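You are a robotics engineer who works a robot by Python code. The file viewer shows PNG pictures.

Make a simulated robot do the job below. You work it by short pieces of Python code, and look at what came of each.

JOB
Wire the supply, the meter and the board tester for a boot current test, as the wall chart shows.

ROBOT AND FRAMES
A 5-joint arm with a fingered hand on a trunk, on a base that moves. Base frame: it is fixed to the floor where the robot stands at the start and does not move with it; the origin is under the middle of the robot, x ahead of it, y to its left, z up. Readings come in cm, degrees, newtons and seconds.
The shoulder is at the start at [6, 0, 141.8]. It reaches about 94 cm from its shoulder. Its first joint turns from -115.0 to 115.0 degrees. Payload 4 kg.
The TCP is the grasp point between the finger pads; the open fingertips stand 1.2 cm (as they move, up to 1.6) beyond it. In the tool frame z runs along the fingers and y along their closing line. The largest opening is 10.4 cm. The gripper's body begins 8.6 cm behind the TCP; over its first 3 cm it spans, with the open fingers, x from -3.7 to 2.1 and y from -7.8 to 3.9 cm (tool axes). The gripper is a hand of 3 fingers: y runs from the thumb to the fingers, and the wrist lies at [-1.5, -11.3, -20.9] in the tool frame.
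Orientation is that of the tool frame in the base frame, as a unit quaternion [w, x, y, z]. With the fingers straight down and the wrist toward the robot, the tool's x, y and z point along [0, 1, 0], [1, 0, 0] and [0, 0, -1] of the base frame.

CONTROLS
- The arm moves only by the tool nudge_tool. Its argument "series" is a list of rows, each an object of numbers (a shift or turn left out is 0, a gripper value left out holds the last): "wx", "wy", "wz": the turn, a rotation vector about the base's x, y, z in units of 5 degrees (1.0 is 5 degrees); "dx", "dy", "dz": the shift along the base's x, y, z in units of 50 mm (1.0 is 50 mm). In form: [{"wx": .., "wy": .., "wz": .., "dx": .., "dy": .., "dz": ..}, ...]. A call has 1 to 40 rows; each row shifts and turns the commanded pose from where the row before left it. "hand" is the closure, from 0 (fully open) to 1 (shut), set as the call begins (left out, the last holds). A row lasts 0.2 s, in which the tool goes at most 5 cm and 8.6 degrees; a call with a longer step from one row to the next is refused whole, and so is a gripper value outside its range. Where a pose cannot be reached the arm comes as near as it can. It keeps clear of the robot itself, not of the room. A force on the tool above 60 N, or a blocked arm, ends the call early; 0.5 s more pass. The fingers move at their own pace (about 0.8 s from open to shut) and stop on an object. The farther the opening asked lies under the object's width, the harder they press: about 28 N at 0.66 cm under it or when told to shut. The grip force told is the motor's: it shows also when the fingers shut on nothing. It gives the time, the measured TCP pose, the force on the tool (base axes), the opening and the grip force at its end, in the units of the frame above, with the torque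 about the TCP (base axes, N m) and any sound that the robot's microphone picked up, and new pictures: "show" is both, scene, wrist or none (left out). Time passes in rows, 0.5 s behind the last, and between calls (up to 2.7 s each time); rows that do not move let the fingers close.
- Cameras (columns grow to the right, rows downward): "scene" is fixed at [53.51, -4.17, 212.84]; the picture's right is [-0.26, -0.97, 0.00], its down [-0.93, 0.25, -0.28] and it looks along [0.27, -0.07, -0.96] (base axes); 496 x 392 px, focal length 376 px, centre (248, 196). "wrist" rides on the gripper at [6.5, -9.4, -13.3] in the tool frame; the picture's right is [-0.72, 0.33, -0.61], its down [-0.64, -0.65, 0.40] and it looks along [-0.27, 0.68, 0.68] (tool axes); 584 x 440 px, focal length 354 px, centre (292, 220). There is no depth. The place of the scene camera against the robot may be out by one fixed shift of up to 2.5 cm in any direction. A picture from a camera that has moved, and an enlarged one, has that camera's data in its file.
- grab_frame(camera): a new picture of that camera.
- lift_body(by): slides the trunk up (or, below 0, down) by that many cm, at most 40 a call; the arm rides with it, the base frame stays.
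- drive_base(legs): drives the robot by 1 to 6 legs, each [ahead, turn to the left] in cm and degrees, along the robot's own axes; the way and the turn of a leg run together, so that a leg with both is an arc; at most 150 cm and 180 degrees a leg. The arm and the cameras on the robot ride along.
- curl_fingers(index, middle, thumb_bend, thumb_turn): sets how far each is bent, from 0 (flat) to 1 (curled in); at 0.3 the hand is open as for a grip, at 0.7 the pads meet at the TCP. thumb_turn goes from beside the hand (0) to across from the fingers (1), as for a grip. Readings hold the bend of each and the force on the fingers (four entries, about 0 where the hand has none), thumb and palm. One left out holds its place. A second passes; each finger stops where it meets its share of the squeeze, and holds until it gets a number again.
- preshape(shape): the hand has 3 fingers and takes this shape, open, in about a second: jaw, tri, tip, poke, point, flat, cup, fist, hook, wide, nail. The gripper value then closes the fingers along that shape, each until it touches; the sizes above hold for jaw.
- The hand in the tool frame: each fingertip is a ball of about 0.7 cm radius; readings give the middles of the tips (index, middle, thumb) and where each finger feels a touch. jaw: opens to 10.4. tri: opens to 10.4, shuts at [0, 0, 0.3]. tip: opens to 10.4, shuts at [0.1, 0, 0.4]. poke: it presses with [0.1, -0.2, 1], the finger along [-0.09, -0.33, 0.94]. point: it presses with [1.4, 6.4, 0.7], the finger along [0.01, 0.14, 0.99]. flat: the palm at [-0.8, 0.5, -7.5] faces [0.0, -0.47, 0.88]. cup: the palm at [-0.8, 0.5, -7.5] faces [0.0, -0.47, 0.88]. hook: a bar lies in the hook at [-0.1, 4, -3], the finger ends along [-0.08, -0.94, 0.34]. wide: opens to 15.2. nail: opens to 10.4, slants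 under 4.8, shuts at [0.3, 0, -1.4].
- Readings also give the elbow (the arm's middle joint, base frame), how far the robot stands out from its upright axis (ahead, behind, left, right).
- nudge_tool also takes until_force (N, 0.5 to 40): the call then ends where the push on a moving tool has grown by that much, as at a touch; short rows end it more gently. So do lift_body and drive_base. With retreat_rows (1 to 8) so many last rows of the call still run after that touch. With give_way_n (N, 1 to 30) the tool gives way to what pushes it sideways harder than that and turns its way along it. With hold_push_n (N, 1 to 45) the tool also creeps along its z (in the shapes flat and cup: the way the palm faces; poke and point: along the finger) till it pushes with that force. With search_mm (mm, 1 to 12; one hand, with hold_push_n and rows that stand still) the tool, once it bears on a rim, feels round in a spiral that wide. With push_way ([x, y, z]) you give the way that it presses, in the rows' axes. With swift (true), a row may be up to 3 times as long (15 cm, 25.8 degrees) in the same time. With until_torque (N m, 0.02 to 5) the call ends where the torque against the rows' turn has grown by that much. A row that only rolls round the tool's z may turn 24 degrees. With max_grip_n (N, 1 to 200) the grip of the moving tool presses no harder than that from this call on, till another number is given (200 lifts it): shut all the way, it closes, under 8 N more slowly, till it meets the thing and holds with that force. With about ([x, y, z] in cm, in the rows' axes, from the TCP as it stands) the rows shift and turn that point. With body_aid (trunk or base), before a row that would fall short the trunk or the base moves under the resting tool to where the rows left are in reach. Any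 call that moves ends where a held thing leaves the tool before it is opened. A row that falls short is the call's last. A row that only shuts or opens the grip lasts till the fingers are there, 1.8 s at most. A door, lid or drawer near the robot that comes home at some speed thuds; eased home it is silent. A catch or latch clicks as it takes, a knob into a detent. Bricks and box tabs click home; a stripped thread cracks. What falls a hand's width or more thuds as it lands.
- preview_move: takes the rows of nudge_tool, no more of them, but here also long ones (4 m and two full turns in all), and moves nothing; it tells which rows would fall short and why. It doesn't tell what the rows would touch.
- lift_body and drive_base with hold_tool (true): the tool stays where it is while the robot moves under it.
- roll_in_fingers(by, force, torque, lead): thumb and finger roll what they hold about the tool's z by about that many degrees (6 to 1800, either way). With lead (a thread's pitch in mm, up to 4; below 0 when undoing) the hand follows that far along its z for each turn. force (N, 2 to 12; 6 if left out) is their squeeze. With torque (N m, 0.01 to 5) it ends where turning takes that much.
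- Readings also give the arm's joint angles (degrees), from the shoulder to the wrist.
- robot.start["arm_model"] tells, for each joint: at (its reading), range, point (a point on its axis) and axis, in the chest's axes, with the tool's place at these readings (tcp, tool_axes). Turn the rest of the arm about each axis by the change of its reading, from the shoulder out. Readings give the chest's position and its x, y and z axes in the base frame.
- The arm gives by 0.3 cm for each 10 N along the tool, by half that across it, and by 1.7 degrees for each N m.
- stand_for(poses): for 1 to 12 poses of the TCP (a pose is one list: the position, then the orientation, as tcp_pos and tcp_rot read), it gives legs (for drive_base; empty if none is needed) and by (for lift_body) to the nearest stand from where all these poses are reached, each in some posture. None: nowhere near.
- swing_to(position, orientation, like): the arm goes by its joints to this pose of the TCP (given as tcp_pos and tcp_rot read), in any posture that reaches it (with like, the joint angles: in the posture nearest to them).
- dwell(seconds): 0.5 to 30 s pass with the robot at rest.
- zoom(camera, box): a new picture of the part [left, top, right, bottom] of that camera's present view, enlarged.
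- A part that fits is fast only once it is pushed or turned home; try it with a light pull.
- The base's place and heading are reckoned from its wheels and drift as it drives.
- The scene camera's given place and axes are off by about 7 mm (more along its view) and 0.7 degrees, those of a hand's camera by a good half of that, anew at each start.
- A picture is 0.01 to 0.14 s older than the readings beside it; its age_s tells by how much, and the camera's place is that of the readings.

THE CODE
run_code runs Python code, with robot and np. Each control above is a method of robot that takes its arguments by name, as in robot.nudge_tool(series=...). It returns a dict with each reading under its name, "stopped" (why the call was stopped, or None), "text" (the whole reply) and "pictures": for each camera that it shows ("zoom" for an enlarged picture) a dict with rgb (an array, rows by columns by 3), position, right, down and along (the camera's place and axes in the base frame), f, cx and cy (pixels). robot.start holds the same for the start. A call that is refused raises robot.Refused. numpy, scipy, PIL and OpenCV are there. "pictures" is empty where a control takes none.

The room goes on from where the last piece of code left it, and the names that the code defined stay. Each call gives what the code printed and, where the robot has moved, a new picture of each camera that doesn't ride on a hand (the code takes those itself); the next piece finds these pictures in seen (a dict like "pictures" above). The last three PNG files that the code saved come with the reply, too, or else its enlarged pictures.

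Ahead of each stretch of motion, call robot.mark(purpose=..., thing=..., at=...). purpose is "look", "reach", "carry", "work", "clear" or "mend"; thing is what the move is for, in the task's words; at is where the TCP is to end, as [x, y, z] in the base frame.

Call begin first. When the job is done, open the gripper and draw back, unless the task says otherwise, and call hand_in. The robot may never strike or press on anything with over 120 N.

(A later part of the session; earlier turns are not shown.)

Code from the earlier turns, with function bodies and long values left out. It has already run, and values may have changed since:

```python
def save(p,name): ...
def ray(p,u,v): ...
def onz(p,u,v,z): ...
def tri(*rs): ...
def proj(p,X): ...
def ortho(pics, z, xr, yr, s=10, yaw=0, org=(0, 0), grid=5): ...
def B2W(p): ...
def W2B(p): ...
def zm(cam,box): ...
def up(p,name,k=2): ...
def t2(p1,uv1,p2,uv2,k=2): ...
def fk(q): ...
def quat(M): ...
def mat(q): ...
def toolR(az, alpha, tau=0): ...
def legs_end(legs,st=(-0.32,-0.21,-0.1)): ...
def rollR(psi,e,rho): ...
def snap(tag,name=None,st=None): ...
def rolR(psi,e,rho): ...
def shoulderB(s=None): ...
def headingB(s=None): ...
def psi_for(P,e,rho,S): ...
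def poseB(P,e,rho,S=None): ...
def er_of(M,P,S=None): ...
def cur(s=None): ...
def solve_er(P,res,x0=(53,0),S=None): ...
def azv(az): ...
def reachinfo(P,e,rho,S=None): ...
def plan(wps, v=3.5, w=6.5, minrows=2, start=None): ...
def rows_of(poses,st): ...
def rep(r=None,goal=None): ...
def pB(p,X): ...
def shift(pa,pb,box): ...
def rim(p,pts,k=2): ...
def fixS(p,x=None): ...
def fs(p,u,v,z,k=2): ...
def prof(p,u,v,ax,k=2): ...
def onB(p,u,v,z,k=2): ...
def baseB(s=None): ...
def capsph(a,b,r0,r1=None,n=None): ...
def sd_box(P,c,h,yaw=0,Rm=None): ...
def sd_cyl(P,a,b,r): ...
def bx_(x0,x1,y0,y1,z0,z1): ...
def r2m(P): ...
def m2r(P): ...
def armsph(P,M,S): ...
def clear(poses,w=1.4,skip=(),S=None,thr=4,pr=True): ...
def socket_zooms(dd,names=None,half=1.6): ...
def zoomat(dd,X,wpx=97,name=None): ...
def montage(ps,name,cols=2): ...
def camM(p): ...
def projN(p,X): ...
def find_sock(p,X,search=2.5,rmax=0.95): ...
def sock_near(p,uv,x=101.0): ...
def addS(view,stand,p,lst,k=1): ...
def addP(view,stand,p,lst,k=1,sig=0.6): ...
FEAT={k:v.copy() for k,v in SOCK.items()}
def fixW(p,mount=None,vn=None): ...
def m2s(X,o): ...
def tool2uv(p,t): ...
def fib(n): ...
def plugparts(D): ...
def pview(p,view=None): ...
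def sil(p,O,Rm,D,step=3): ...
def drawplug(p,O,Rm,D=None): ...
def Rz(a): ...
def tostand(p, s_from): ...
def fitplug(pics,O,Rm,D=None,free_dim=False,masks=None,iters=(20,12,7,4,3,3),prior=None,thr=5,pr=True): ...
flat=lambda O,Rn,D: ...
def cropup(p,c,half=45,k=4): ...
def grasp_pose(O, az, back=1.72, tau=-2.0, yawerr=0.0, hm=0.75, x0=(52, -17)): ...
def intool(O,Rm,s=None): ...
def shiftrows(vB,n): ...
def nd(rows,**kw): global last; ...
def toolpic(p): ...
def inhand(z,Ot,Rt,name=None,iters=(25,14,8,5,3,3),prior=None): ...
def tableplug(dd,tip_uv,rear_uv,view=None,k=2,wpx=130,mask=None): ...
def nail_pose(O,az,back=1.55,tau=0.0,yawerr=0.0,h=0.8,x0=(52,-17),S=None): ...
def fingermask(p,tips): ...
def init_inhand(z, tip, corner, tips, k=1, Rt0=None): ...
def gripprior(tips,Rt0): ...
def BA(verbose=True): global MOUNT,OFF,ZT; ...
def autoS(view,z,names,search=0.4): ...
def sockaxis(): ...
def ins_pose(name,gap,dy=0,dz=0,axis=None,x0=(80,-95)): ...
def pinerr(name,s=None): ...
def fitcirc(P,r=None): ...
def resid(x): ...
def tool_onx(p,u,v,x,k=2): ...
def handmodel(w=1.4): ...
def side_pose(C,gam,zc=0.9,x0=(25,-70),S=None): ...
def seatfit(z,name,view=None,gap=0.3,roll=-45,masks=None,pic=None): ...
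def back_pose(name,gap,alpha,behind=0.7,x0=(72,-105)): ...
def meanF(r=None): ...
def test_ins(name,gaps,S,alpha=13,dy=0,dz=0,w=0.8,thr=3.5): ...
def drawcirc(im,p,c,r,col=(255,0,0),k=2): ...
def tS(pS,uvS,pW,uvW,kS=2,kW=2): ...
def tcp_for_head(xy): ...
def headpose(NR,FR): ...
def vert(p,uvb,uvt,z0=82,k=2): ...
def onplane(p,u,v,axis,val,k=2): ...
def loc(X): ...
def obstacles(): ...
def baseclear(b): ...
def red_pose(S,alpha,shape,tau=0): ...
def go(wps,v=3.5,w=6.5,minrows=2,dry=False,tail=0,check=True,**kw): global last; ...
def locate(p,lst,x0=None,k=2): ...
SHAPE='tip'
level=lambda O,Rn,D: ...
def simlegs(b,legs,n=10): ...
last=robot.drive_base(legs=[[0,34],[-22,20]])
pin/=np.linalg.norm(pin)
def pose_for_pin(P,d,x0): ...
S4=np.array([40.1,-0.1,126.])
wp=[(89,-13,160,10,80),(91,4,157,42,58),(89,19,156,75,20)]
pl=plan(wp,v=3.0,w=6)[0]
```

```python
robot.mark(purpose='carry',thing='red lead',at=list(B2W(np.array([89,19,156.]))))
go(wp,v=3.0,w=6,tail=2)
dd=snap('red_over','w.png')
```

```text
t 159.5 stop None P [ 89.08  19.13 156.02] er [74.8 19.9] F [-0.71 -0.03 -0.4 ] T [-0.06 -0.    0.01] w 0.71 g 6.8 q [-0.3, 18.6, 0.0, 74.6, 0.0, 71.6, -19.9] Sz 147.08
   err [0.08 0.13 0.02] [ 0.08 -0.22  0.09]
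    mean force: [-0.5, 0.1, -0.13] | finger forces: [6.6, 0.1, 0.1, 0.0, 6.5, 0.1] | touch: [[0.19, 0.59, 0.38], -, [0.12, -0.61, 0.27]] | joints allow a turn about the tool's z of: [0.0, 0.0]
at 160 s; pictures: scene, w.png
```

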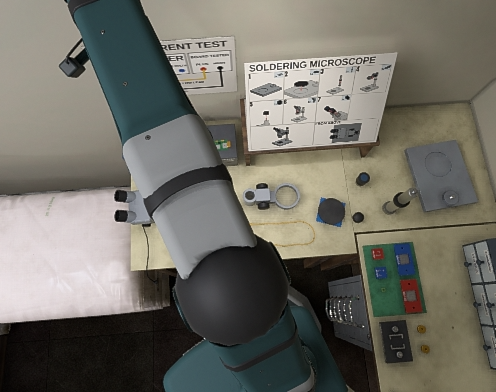

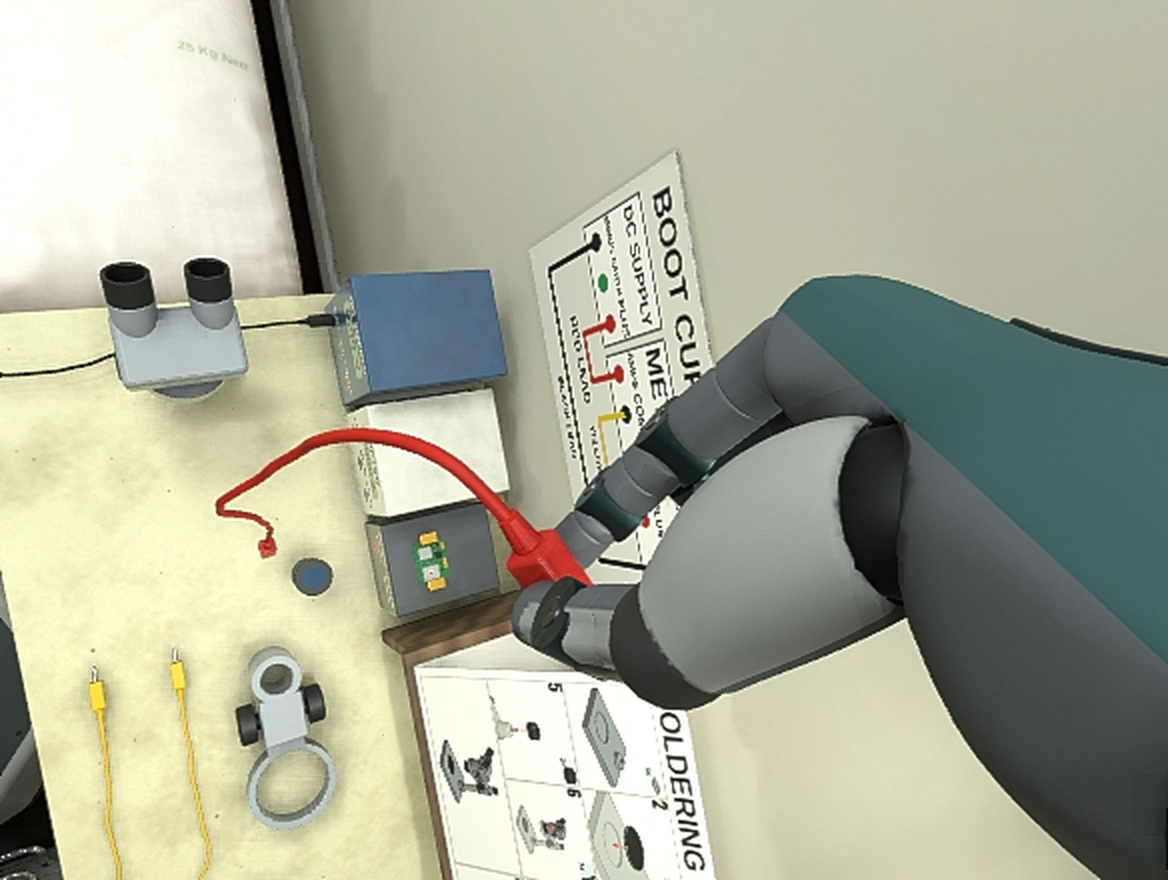

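```python
p1=dd['pic']
z=zoomat(dd,m2r(np.array([100.6,28,86.15])),wpx=150,name='z.png')
dd2=snap('red_over2','w.png')
pv=pview(p1)
for zz in (100,104,108): print(zz,onB(pv,267,548,zz))
print('eye',onB(pv,313,577,87.8),'ytip',onB(pv,175,649,82.6),onB(pv,94,667,82.6))
for n in ('sTL','sBL','sBR','PLUS','AMPS','TP'): print(n,np.round(2*np.array(pB(pv,m2r(FEAT[n]))),1))
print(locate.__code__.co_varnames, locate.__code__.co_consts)
```

```text
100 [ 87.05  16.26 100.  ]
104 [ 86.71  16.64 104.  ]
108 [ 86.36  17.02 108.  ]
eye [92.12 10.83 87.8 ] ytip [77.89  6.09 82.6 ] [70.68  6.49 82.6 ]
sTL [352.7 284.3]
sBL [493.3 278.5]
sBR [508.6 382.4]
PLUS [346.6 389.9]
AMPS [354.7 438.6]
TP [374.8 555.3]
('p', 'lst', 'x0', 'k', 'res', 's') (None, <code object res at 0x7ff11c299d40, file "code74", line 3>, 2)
at 163 s; pictures: z.png, w.png
```

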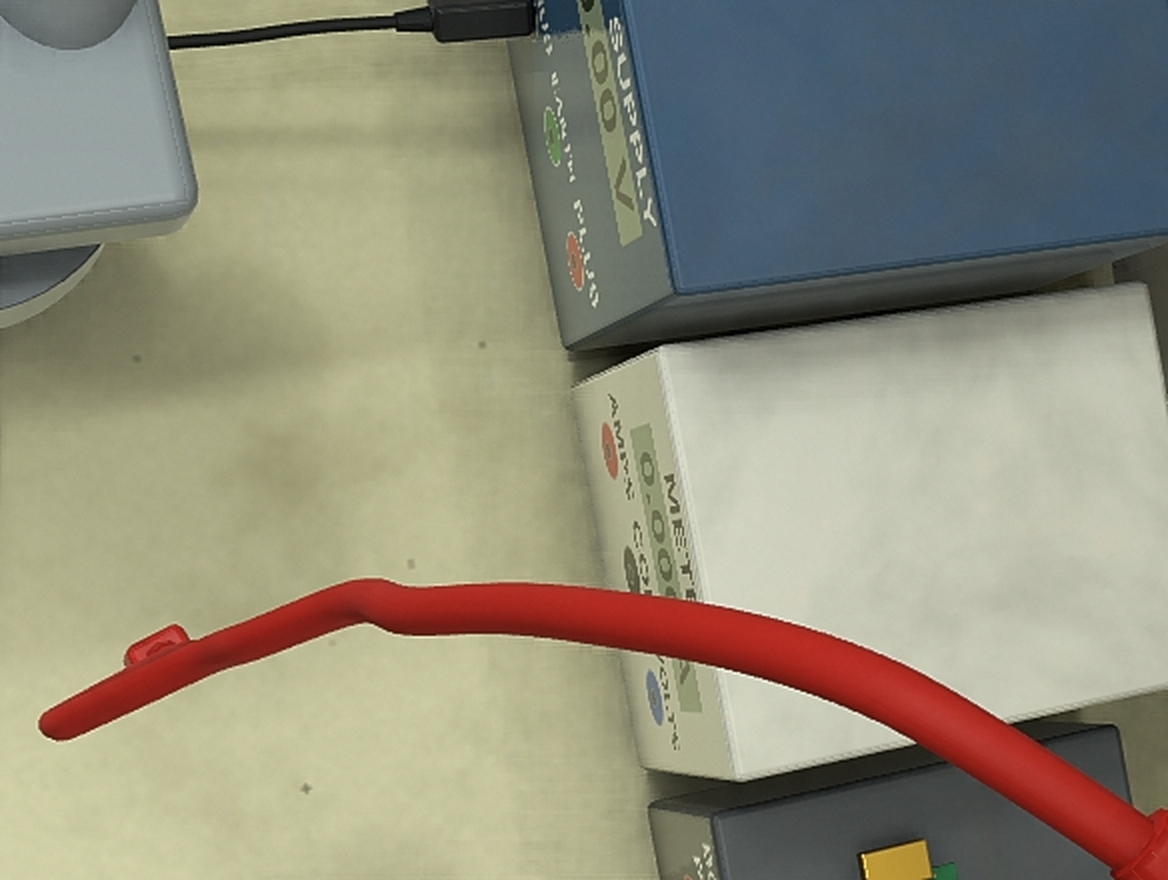

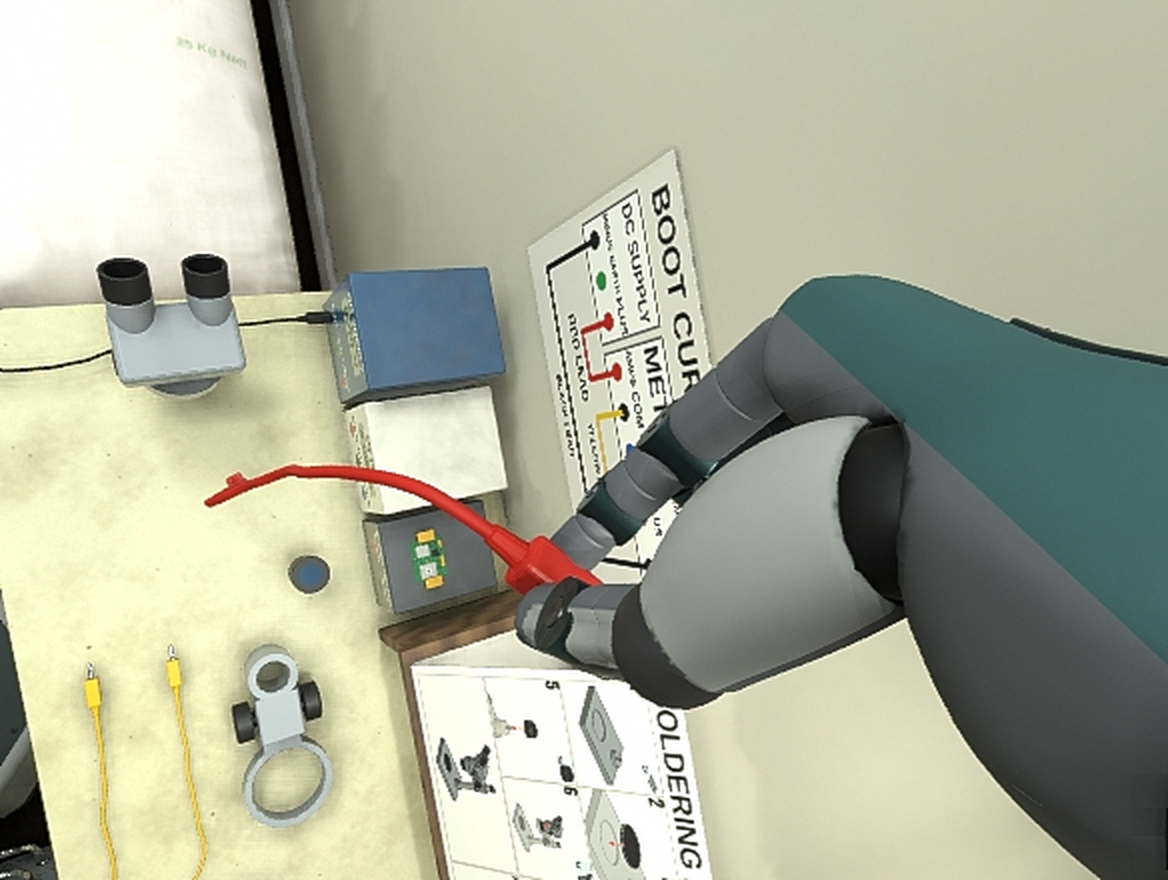

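```python
zg=zm('wrist',[215,215,360,350]); up(zg,'z.png',1)
dd3=snap('red_over3','w.png')
pv=pview(dd2['pic'])
for zz in (100,104,108): print(zz,onB(pv,234,484,zz))
print(zg['rgb'].shape, last['fingertips'], last['touch'] if 'touch' in last else None)
```

```text
100 [ 85.62  22.18 100.  ]
104 [ 85.36  22.21 104.  ]
108 [ 85.1   22.24 108.  ]
(440, 584, 3) [[0.26, 0.95, 0.35], [-0.69, -0.31, -5.87], [0.04, -1.15, 0.2]] [[0.19, 0.59, 0.38], None, [0.12, -0.61, 0.27]]
at 166 s; pictures: z.png, w.png
```

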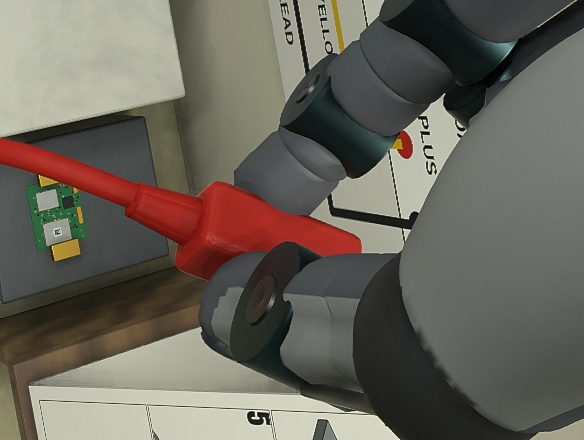

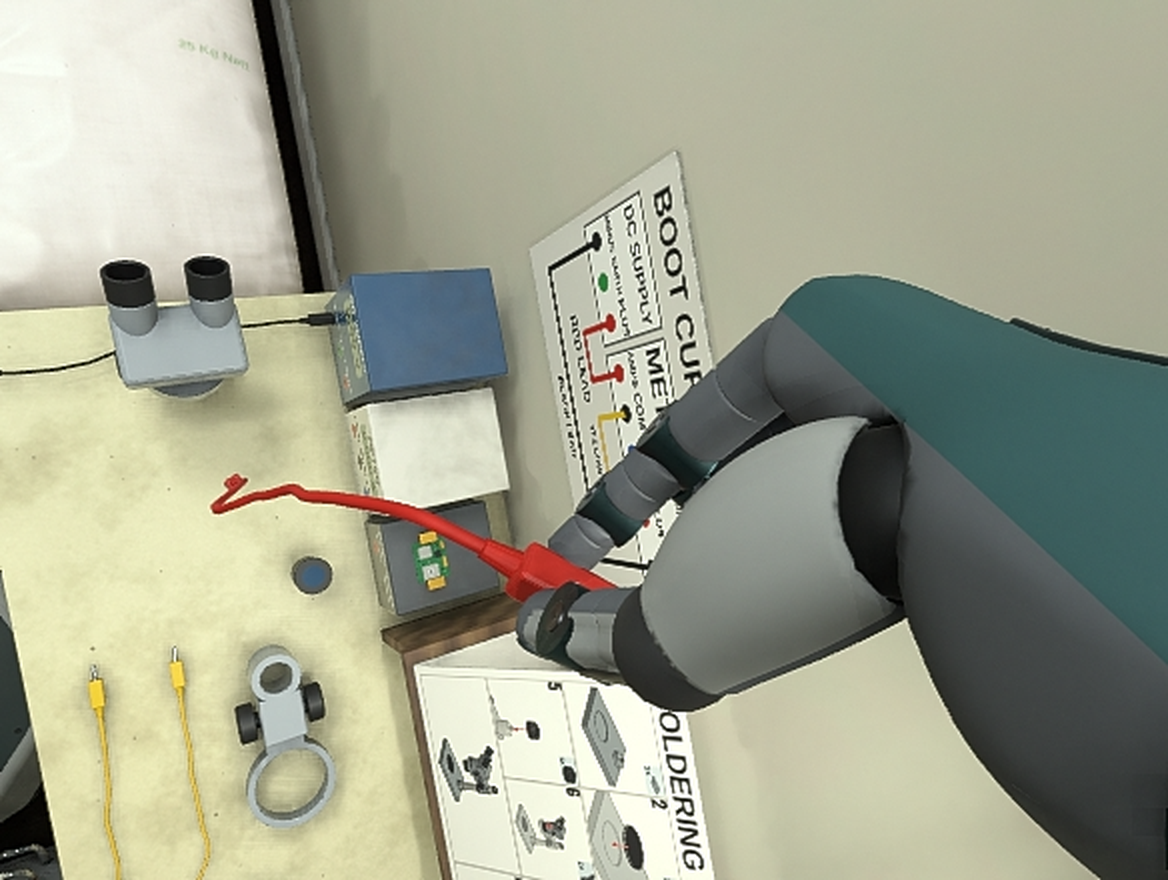

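```python
robot.mark(purpose='carry',thing='red lead',at=list(B2W(np.array([89.5,28.5,139.]))))
go([(92,23,157,66,85),(89.5,28.5,158,72,145)],v=2.5,w=7.5)
last=robot.lift_body(by=-18); rep()
dd=snap('red_low','w.png')
zg=zm('wrist',[215,215,360,350]); up(zg,'z.png',1)
SH=SHAPE; SHAPE='nail'
for G,az in (((71.5,31,82.65),112),((71,34,82.65),115),((73,30,82.65),110)):
    O=np.array(G,float)+azv(az)*1.4
    out=nail_pose(O,az,back=2.0)
    print(out)
SHAPE=SH
```

```text
t 170.6 stop None P [ 89.62  28.44 157.89] er [ 72.  144.9] F [-0.71 -0.03 -0.3 ] T [ 0.01  0.01 -0.03] w 0.51 g 7.1 q [-12.4, 14.3, 0.0, 80.6, 0.0, 67.0, -145.0] Sz 147.08
   err [ 0.12 -0.06 -0.11] [-0.05 -0.03 -0.2 ]
    finger forces: [6.9, 0.0, 0.1, 0.0, 6.3, 0.1] | touch: [[0.05, 0.46, 0.41], -, [0.12, -0.77, 0.29]] | joints allow a turn about the tool's z of: [0.0, 0.0]
t 173.4 stop None P [ 89.68  28.47 140.02] er [ 71.9 144.9] F [ 0.43 -0.12 -0.3 ] T [0.03 0.02 0.04] w 0.51 g 7.6 q [-12.3, 14.3, 0.0, 80.7, 0.0, 66.9, -145.0] Sz 129.09
    finger forces: [6.8, 0.1, 0.0, 0.0, 6.4, 0.0] | touch: [[0.1, 0.5, 0.37], -, [0.0, -0.65, 0.33]]
grasp [71.77 30.68 81.42] er [ 50.56 -23.64] alpha 14.8
(array([71.77, 30.68, 81.42]), array([ 50.56, -23.64]), array([[-0.36,  0.93, -0.1 ],
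       [ 0.9 ,  0.37,  0.24],
       [ 0.25,  0.  , -0.97]]))
grasp [71.28 33.7  81.42] er [ 50.49 -23.97] alpha 15.0
(array([71.28, 33.7 , 81.42]), array([ 50.49, -23.97]), array([[-0.41,  0.91, -0.11],
       [ 0.88,  0.42,  0.23],
       [ 0.26,  0.  , -0.97]]))
grasp [73.26 29.66 81.42] er [ 50.62 -23.35] alpha 14.6
(array([73.26, 29.66, 81.42]), array([ 50.62, -23.35]), array([[-0.33,  0.94, -0.09],
       [ 0.91,  0.34,  0.24],
       [ 0.25,  0.  , -0.97]]))
at 174 s; pictures: scene, w.png, z.png
```

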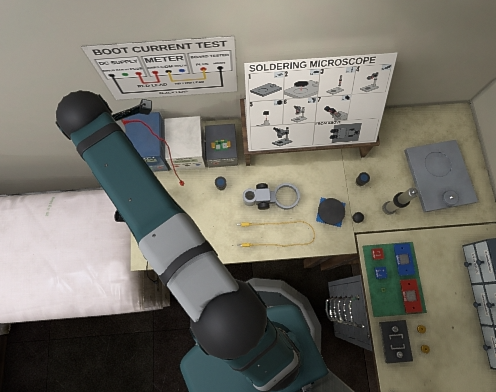

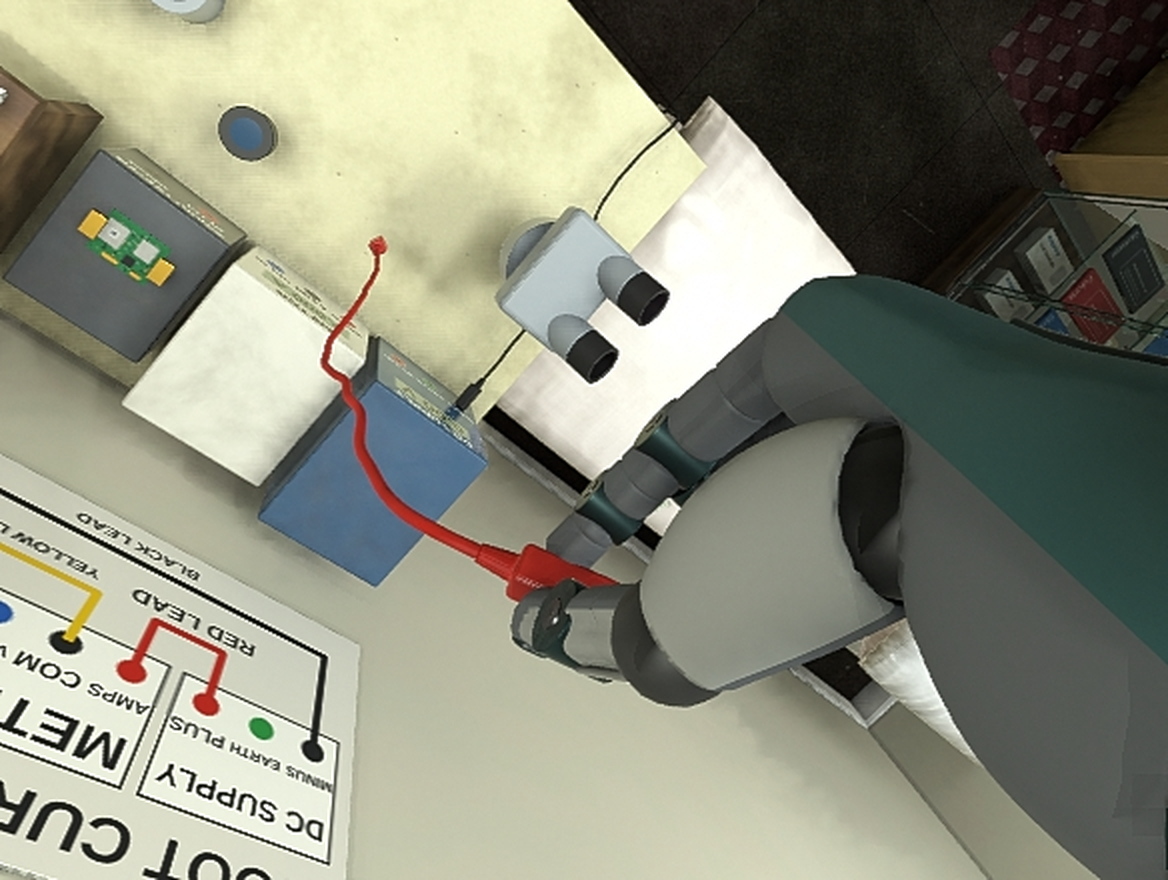

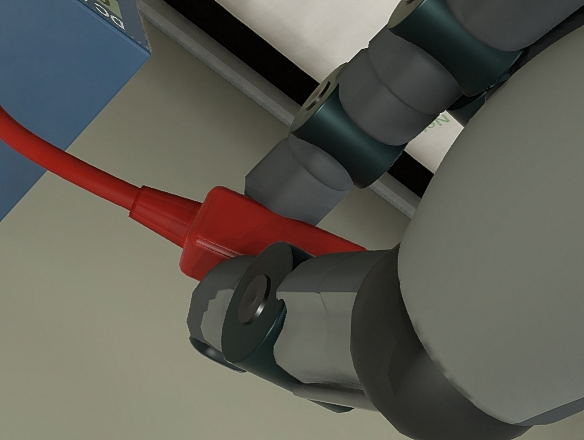

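```python
zs=zm('scene',[158,158,208,198]); up(zs,'z.png',1)
dd=snap('red_low2','w.png')
zw=zm('wrist',[160,95,220,140]); up(zw,'zw.png',1)
def redc(p):
    a=p['rgb'].astype(int); m=(a[...,0]>100)&(a[...,0]>2.0*a[...,1])&(a[...,0]>2.0*a[...,2])
    import scipy.ndimage as ni
    d=ni.distance_transform_edt(m); v,u=np.unravel_index(d.argmax(),d.shape); return u,v,d.max()
a=redc(zs); b=redc(zw); print(a,b)
print('scene ray',[ (z,np.round(fs(zs,a[0],a[1],z,k=1),1)) for z in (84,88,92)])
print('wrist ray',[ (z,np.round(r2m(onB(pview(zw),b[0],b[1],z,k=1)),1)) for z in (84,88,92)])
SH=SHAPE; SHAPE='nail'
for G,az in (((71.5,31,82.65),112),((71,34,82.65),115),((73,30,82.65),110),((89.3,22.5,82.65),90)):
    O=np.array(G,float)+azv(az)*1.4
    Pg,er,Mg=nail_pose(O,az,back=2.0)
    clear([(Pg,Mg)],w=2.3)
SHAPE=SH
```

```text
(np.int64(214), np.int64(246), np.float64(11.0)) (np.int64(324), np.int64(346), np.float64(19.4164878389476))
scene ray [(84, array([94.9, 25.9, 84. ])), (88, array([93.6, 25.2, 88. ])), (92, array([92.3, 24.6, 92. ]))]
wrist ray [(84, array([94.5, 26.5, 84. ])), (88, array([94. , 26.1, 88. ])), (92, array([93.5, 25.8, 92. ]))]
grasp [71.77 30.68 81.42] er [ 50.56 -23.64] alpha 14.8
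clear {'table': (0.1, 'thumb', 0), 'head': (3.0, 'body', 0), 'knob': (3.3, 'index', 0)} n 1
grasp [71.28 33.7  81.42] er [ 50.49 -23.97] alpha 15.0
clear {'table': (0.1, 'thumb', 0), 'head': (2.3, 'body', 0), 'knob': (2.3, 'body', 0), 'lowcyl': (3.8, 'index', 0)} n 1
grasp [73.26 29.66 81.42] er [ 50.62 -23.35] alpha 14.6
clear {'table': (0.1, 'thumb', 0), 'head': (2.9, 'body', 0), 'knob': (3.2, 'index', 0), 'lowcyl': (3.2, 'index', 0)} n 1
grasp [89.43 22.16 81.43] er [ 49.79 -26.94] alpha 17.0
clear {'table': (0.1, 'thumb', 0)} n 1
at 177 s; pictures: z.png, w.png, zw.png
```

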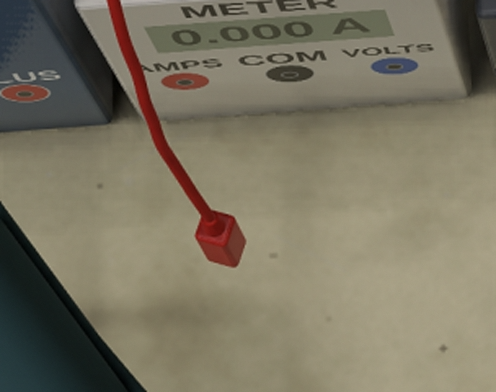

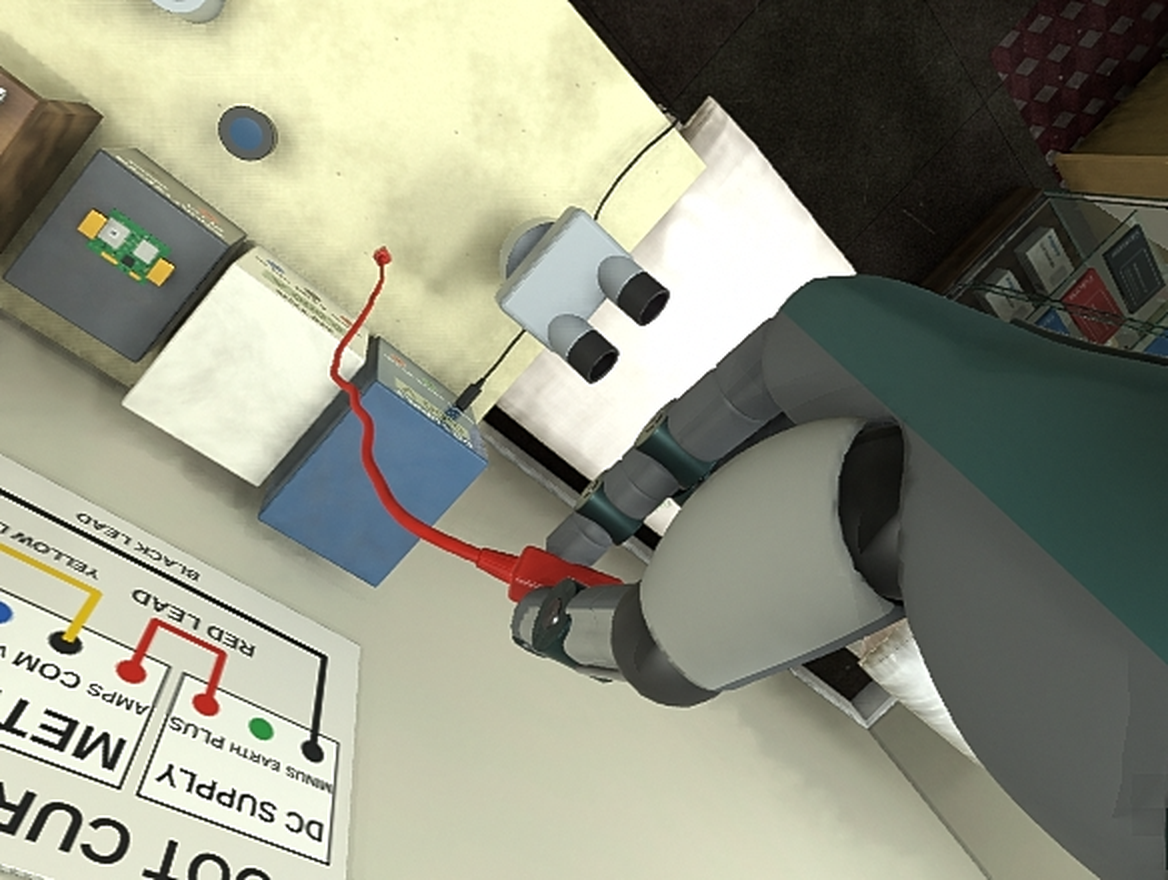

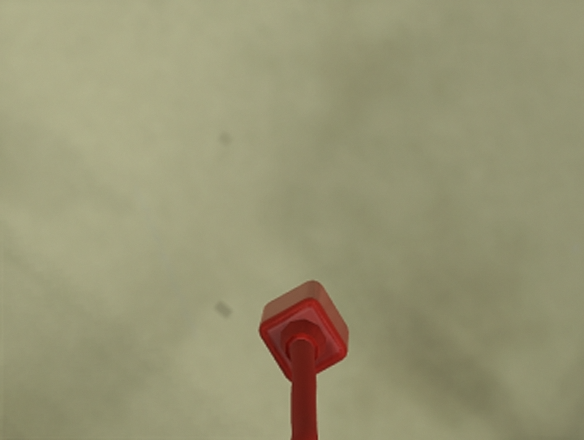

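```python
robot.mark(purpose='carry',thing='red lead',at=list(B2W(np.array([85.8,16.2,123.7]))))
go([(87.6,29.8,137.0,74,146),(87.2,28.6,134.9,74,147),(87.0,26.0,133.3,75,148),(86.8,21.7,129.4,76,150),(85.8,16.2,123.6,78,153)],v=1.5,w=4)
dd=snap('lay1','w.png')
zs=zm('scene',[140,150,260,246]); up(zs,'z.png',2)
```

```text
t 181.8 stop None P [ 85.76  16.25 123.42] er [ 77.9 153.1] F [0.39 0.07 1.4 ] T [-0.01  0.01 -0.02] w 0.52 g 6.9 q [-2.2, 8.9, 0.0, 113.8, 0.0, 45.3, -153.2] Sz 129.09
   err [-0.04  0.05 -0.18] [-0.03 -0.11  0.2 ]
    finger forces: [6.9, 0.0, 0.0, 0.0, 6.9, 0.0] | touch: [[0.16, 0.47, 0.47], -, [0.0, -0.66, 0.24]] | joints allow a turn about the tool's z of: [0.0, 0.0]
at 182 s; pictures: scene, w.png, z.png
```

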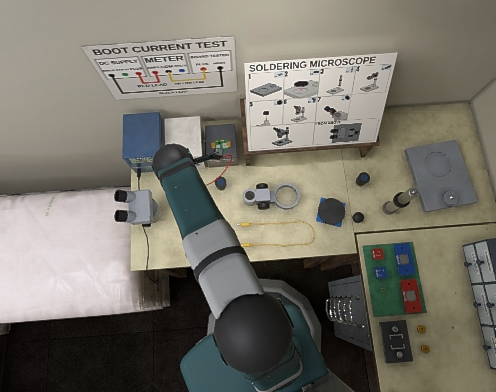

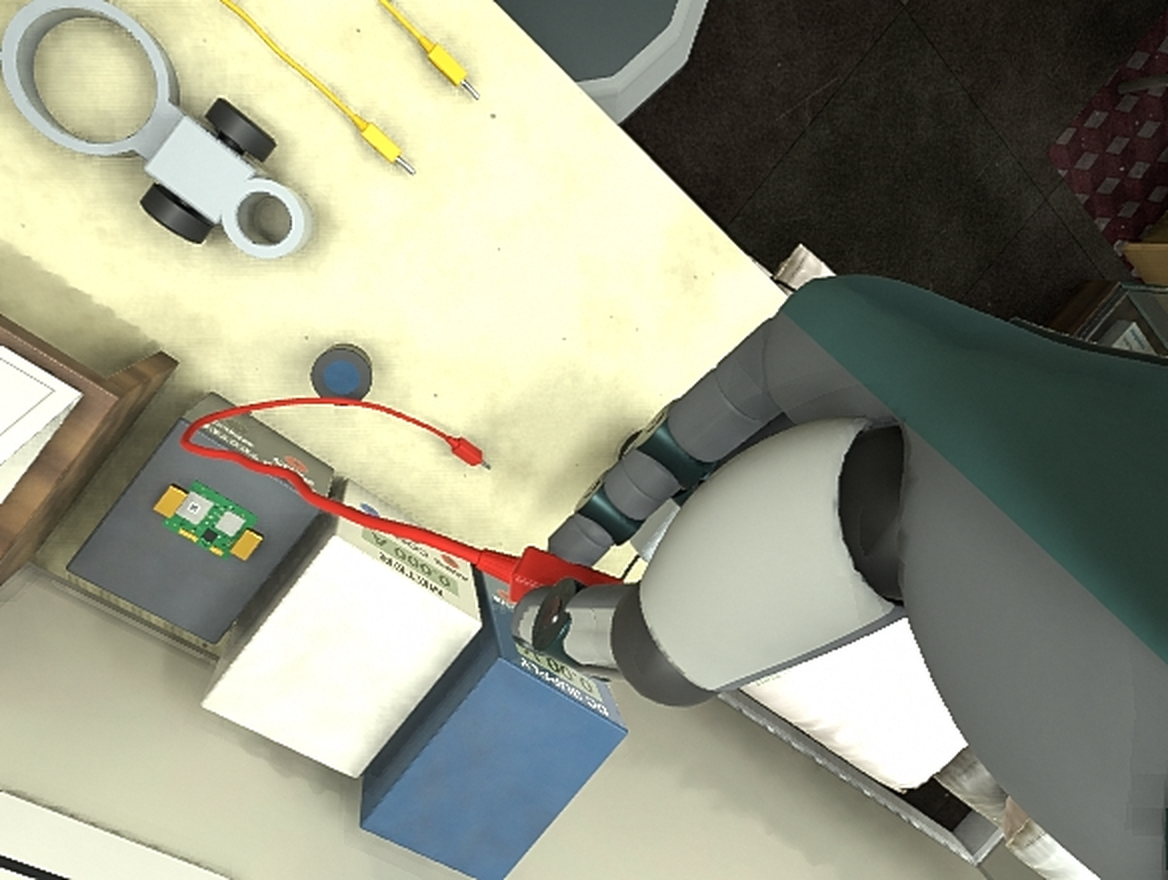

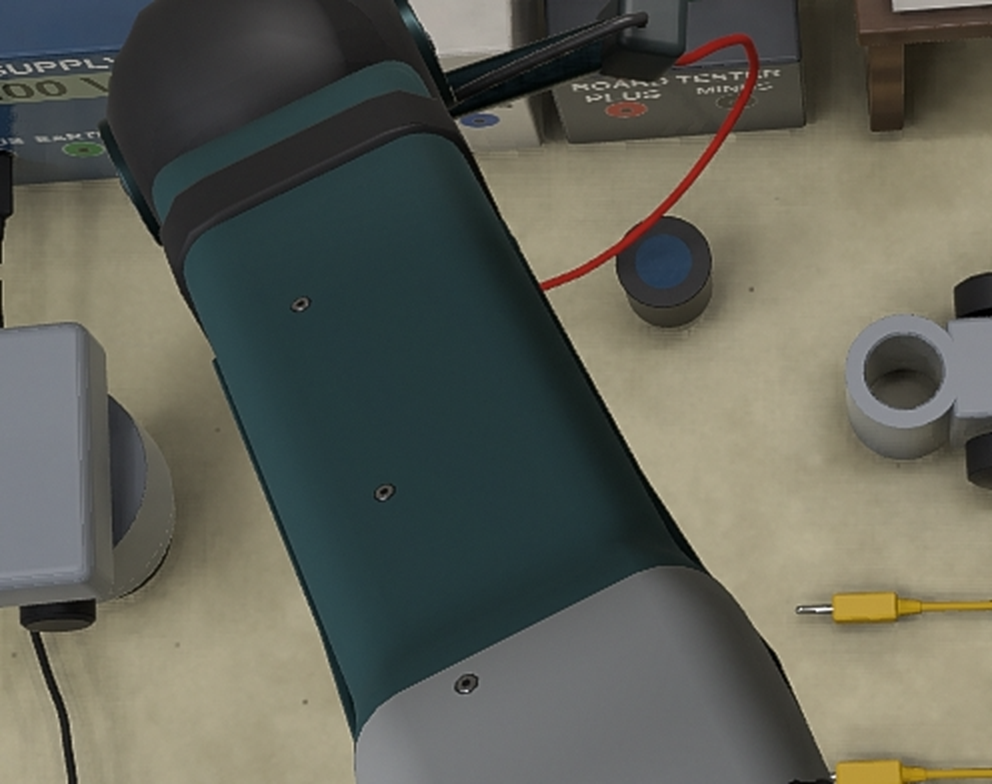

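```python
dd=snap('lay1b'); pw=pview(dd['pic']); ps=robot.grab_frame(camera='scene')['pictures']['scene']
print('tip',onB(pw,490,467,82.3),'rear',onB(pw,452,440,82.7),onB(pw,452,440,83.7))
zs=zm('scene',[140,150,260,246])
# cable: wrist pixels, depth from scene mask
a=zs['rgb'].astype(int); m=(a[...,0]>110)&(a[...,0]>2.2*a[...,1])&(a[...,0]>2.2*a[...,2])
import scipy.ndimage as ni
dt=ni.distance_transform_edt(~m); zsf=fixS(zs)
for uv in [(420,418),(390,407),(340,400),(290,402),(240,410),(200,425),(185,442),(215,452),(280,470)]:
    best=[]
    for z in np.arange(82,124,0.25):
        X=onB(pw,uv[0],uv[1],z); u,v=pB(zsf,r2m(X))
        if 0<=u<495 and 0<=v<391: best.append((dt[int(v),int(u)],z,X))
    ok=[b for b in best if b[0]<0.5]
    print(uv,[np.round(b[2],1) for b in ok[::max(1,len(ok)//3)]])
z=zoomat(dd,onB(pw,470,452,82.7),wpx=130,name='z.png')
```

```text
tip [92.43 24.77 82.3 ] rear [92.37 20.71 82.7 ] [92.18 20.49 83.7 ]
(420, 418) []
(390, 407) []
(340, 400) []
(290, 402) []
(240, 410) [array([99.7,  6.7, 83.5]), array([99.1,  6.7, 85.2]), array([ 88.7,   7.6, 117.5]), array([ 88.2,   7.7, 119.2])]
(200, 425) [array([ 94.3,   6.4, 105. ]), array([ 93.9,   6.4, 106.2]), array([ 93.4,   6.5, 107.5]), array([ 93. ,   6.6, 108.8])]
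(185, 442) []
(215, 452) []
(280, 470) []
at 183 s; pictures: z.png
```

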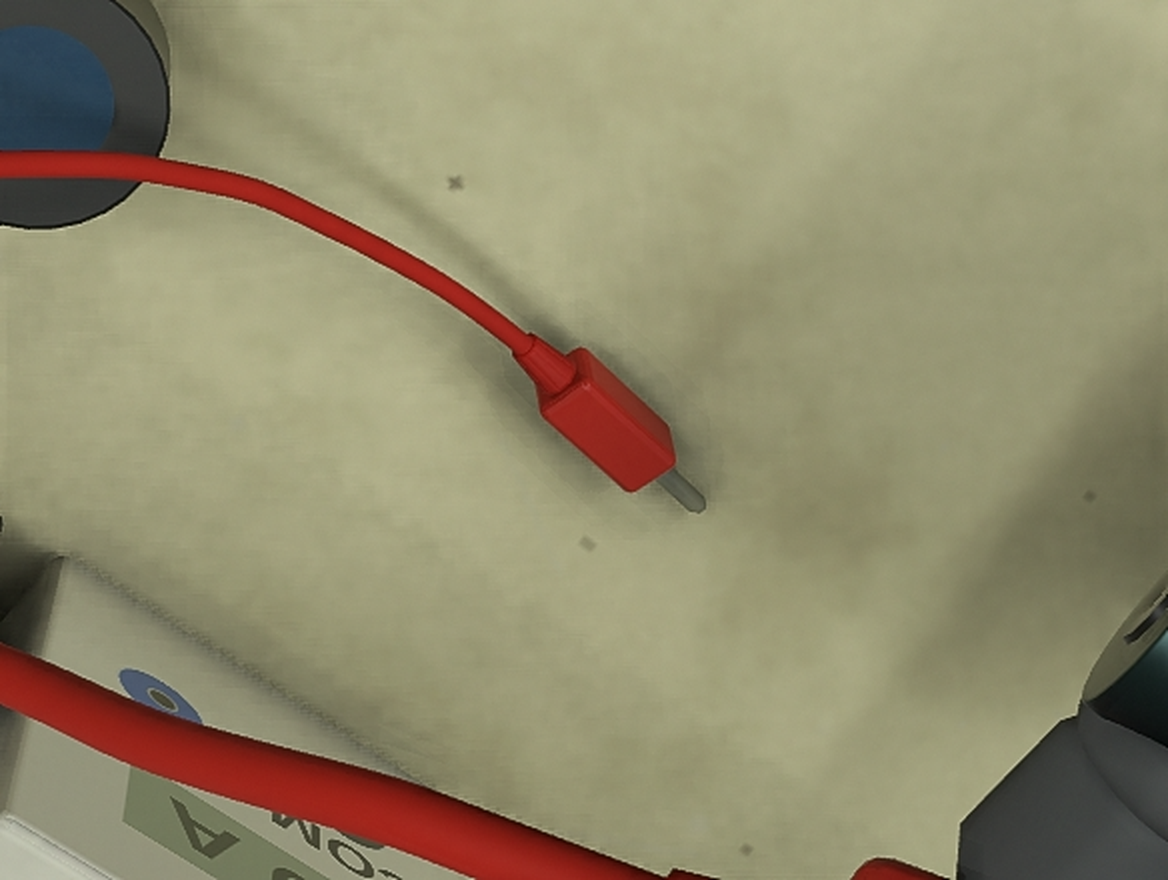

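```python
robot.mark(purpose='carry',thing='red lead',at=list(B2W(np.array([70.5,16.5,109]))))
go([(81,14,122.3,79,155),(75,14,117,80,156),(70.5,16.5,109,82,157)],v=1.7,w=4)
dd=snap('lay2','w.png')
```

```text
t 186.6 stop None P [ 70.4   16.5  109.02] er [ 82. 157.] F [-0.53  0.1   0.4 ] T [-0.02 -0.04 -0.02] w 0.52 g 7.0 q [-12.4, 9.2, 0.0, 144.0, 0.0, 18.7, -156.9] Sz 129.09
   err [-0.1   0.    0.02] [ 0.04 -0.    0.03]
    finger forces: [7.0, 0.0, 0.0, 0.0, 7.0, 0.1] | touch: [[0.06, 0.48, 0.41], -, [0.07, -0.7, 0.35]] | joints allow a turn about the tool's z of: [0.0, 0.0]
at 187 s; pictures: scene, w.png
```

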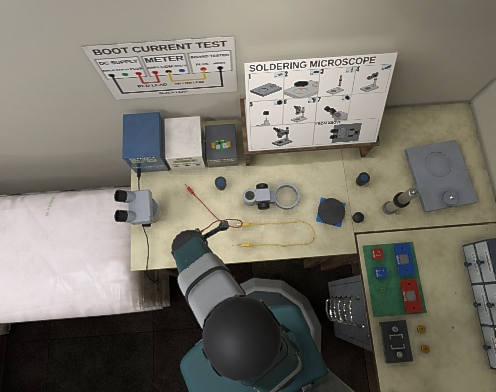

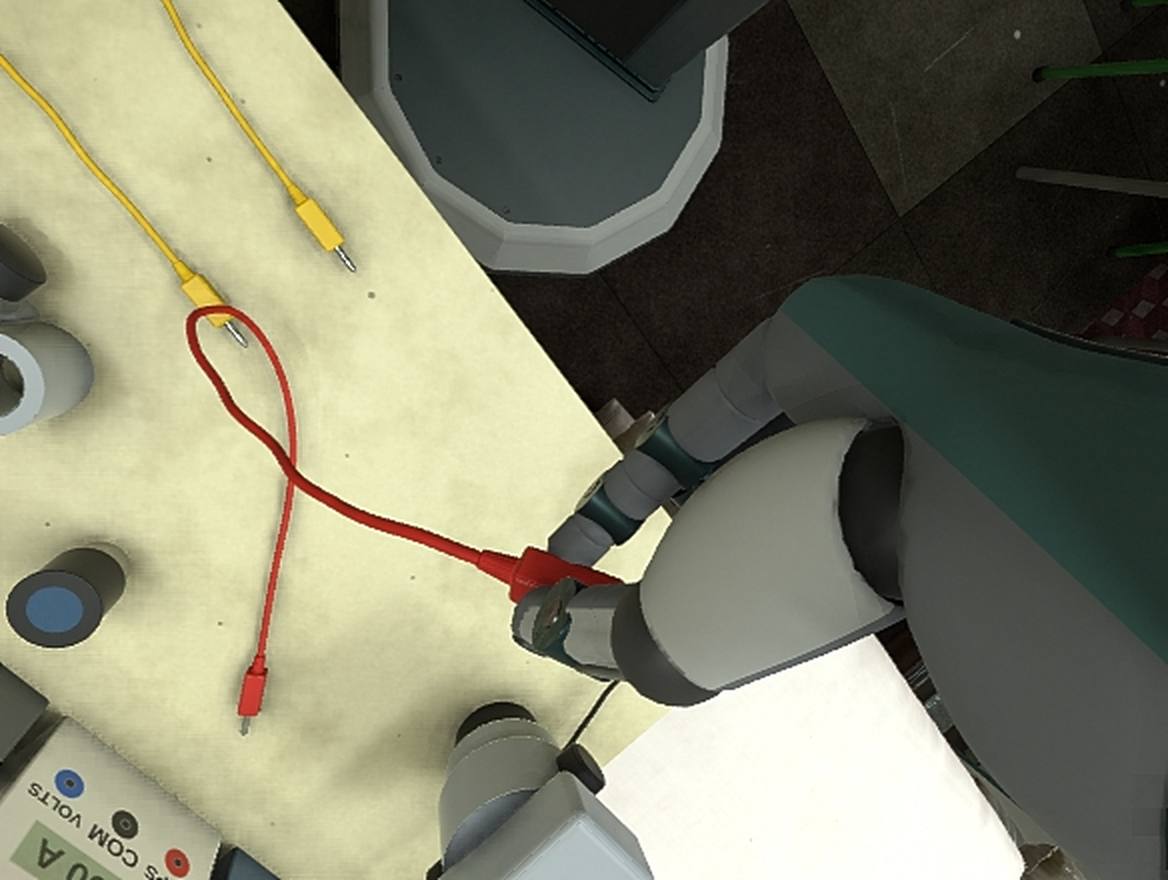

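```python
robot.mark(purpose='mend',thing='red lead',at=list(B2W(np.array([69.5,34.5,135.0]))))
pl=[(70.5,23,120.5,79,154),(70,30,129.5,76,151),(69.6,33.5,133.3,75,150),(69.5,34.5,134.8,75,150)]
go(pl,v=1.5,w=4,tail=2)
dd=snap('lay3','w.png')
```

```text
t 192.0 stop None P [ 69.4   34.41 134.97] er [ 75.  149.9] F [ 0.63 -1.2  -0.8 ] T [ 0.01  0.01 -0.04] w 0.52 g 7.6 q [-32.6, -3.4, 0.0, 109.4, 0.0, 59.0, -149.9] Sz 129.09
   err [-0.1  -0.09  0.17] [ 0.03 -0.01 -0.04]
    mean force: [0.36, 0.53, -0.31] | finger forces: [7.1, 0.0, 0.1, 0.0, 6.8, 0.1] | touch: [[0.13, 0.55, 0.37], -, [-0.02, -0.65, 0.3]] | joints allow a turn about the tool's z of: [0.0, 0.0]
at 192 s; pictures: scene, w.png
```

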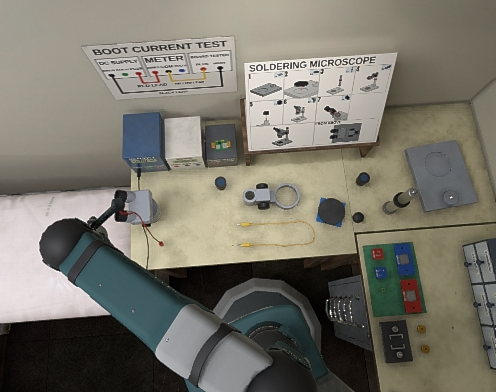

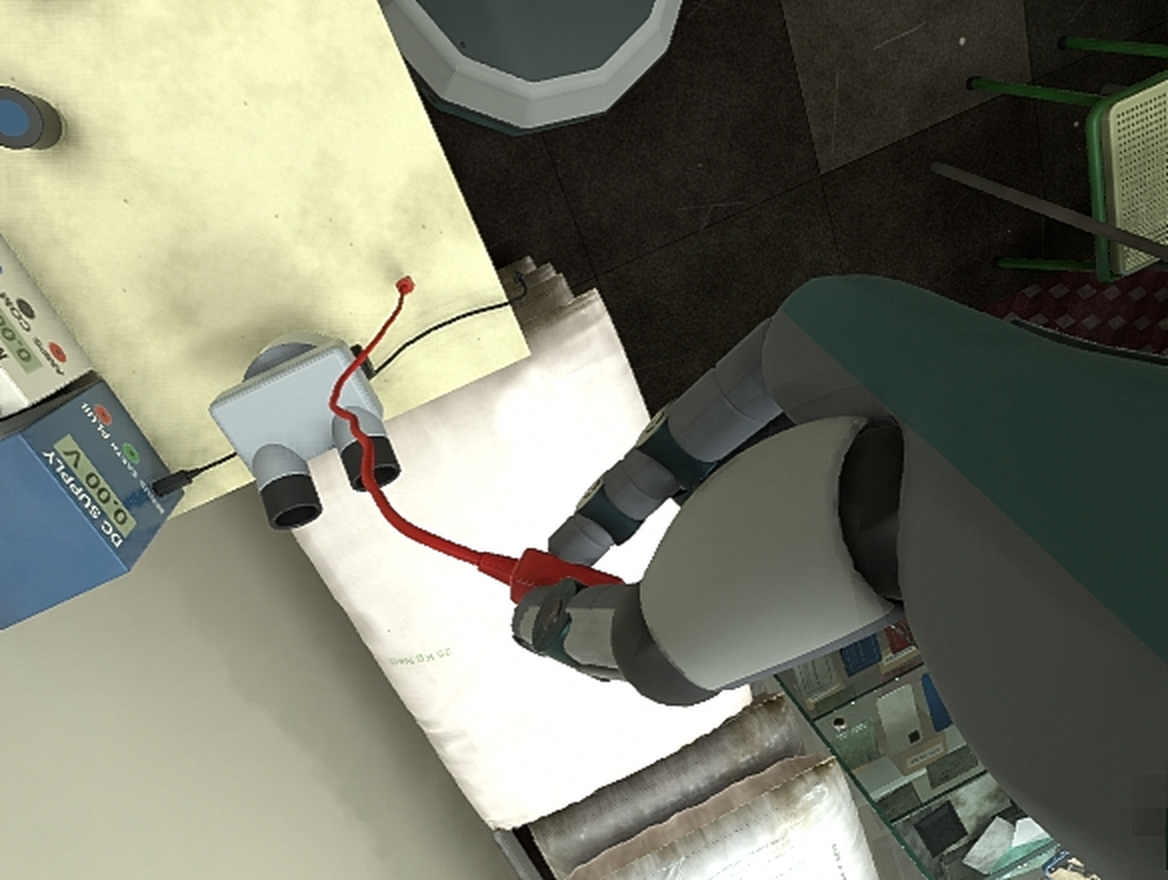

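```python
zs=zm('scene',[140,222,190,262]); up(zs,'z.png',2)
zw=zm('wrist',[172,120,232,165]); up(zw,'zw.png',1)
a=redc(zs); b=redc(zw); print(a,b)
print('scene ray',[ (z,np.round(m2r(fs(zs,a[0],a[1],z,k=1)),1)) for z in (84,86,88,92)])
print('wrist ray',[ (z,np.round((onB(pview(zw),b[0],b[1],z,k=1)),1)) for z in (84,86,88,92)])
dd=snap('lay3b','w.png')
```

```text
(np.int64(193), np.int64(219), np.float64(8.48528137423857)) (np.int64(321), np.int64(241), np.float64(16.97056274847714))
scene ray [(84, array([72.7, 32.5, 84. ])), (86, array([72.3, 32.1, 86. ])), (88, array([72. , 31.7, 88. ])), (92, array([71.3, 30.8, 92. ]))]
wrist ray [(84, array([72.7, 32.8, 84. ])), (86, array([72.6, 32.6, 86. ])), (88, array([72.5, 32.3, 88. ])), (92, array([72.3, 31.8, 92. ]))]
at 195 s; pictures: z.png, zw.png, w.png
```

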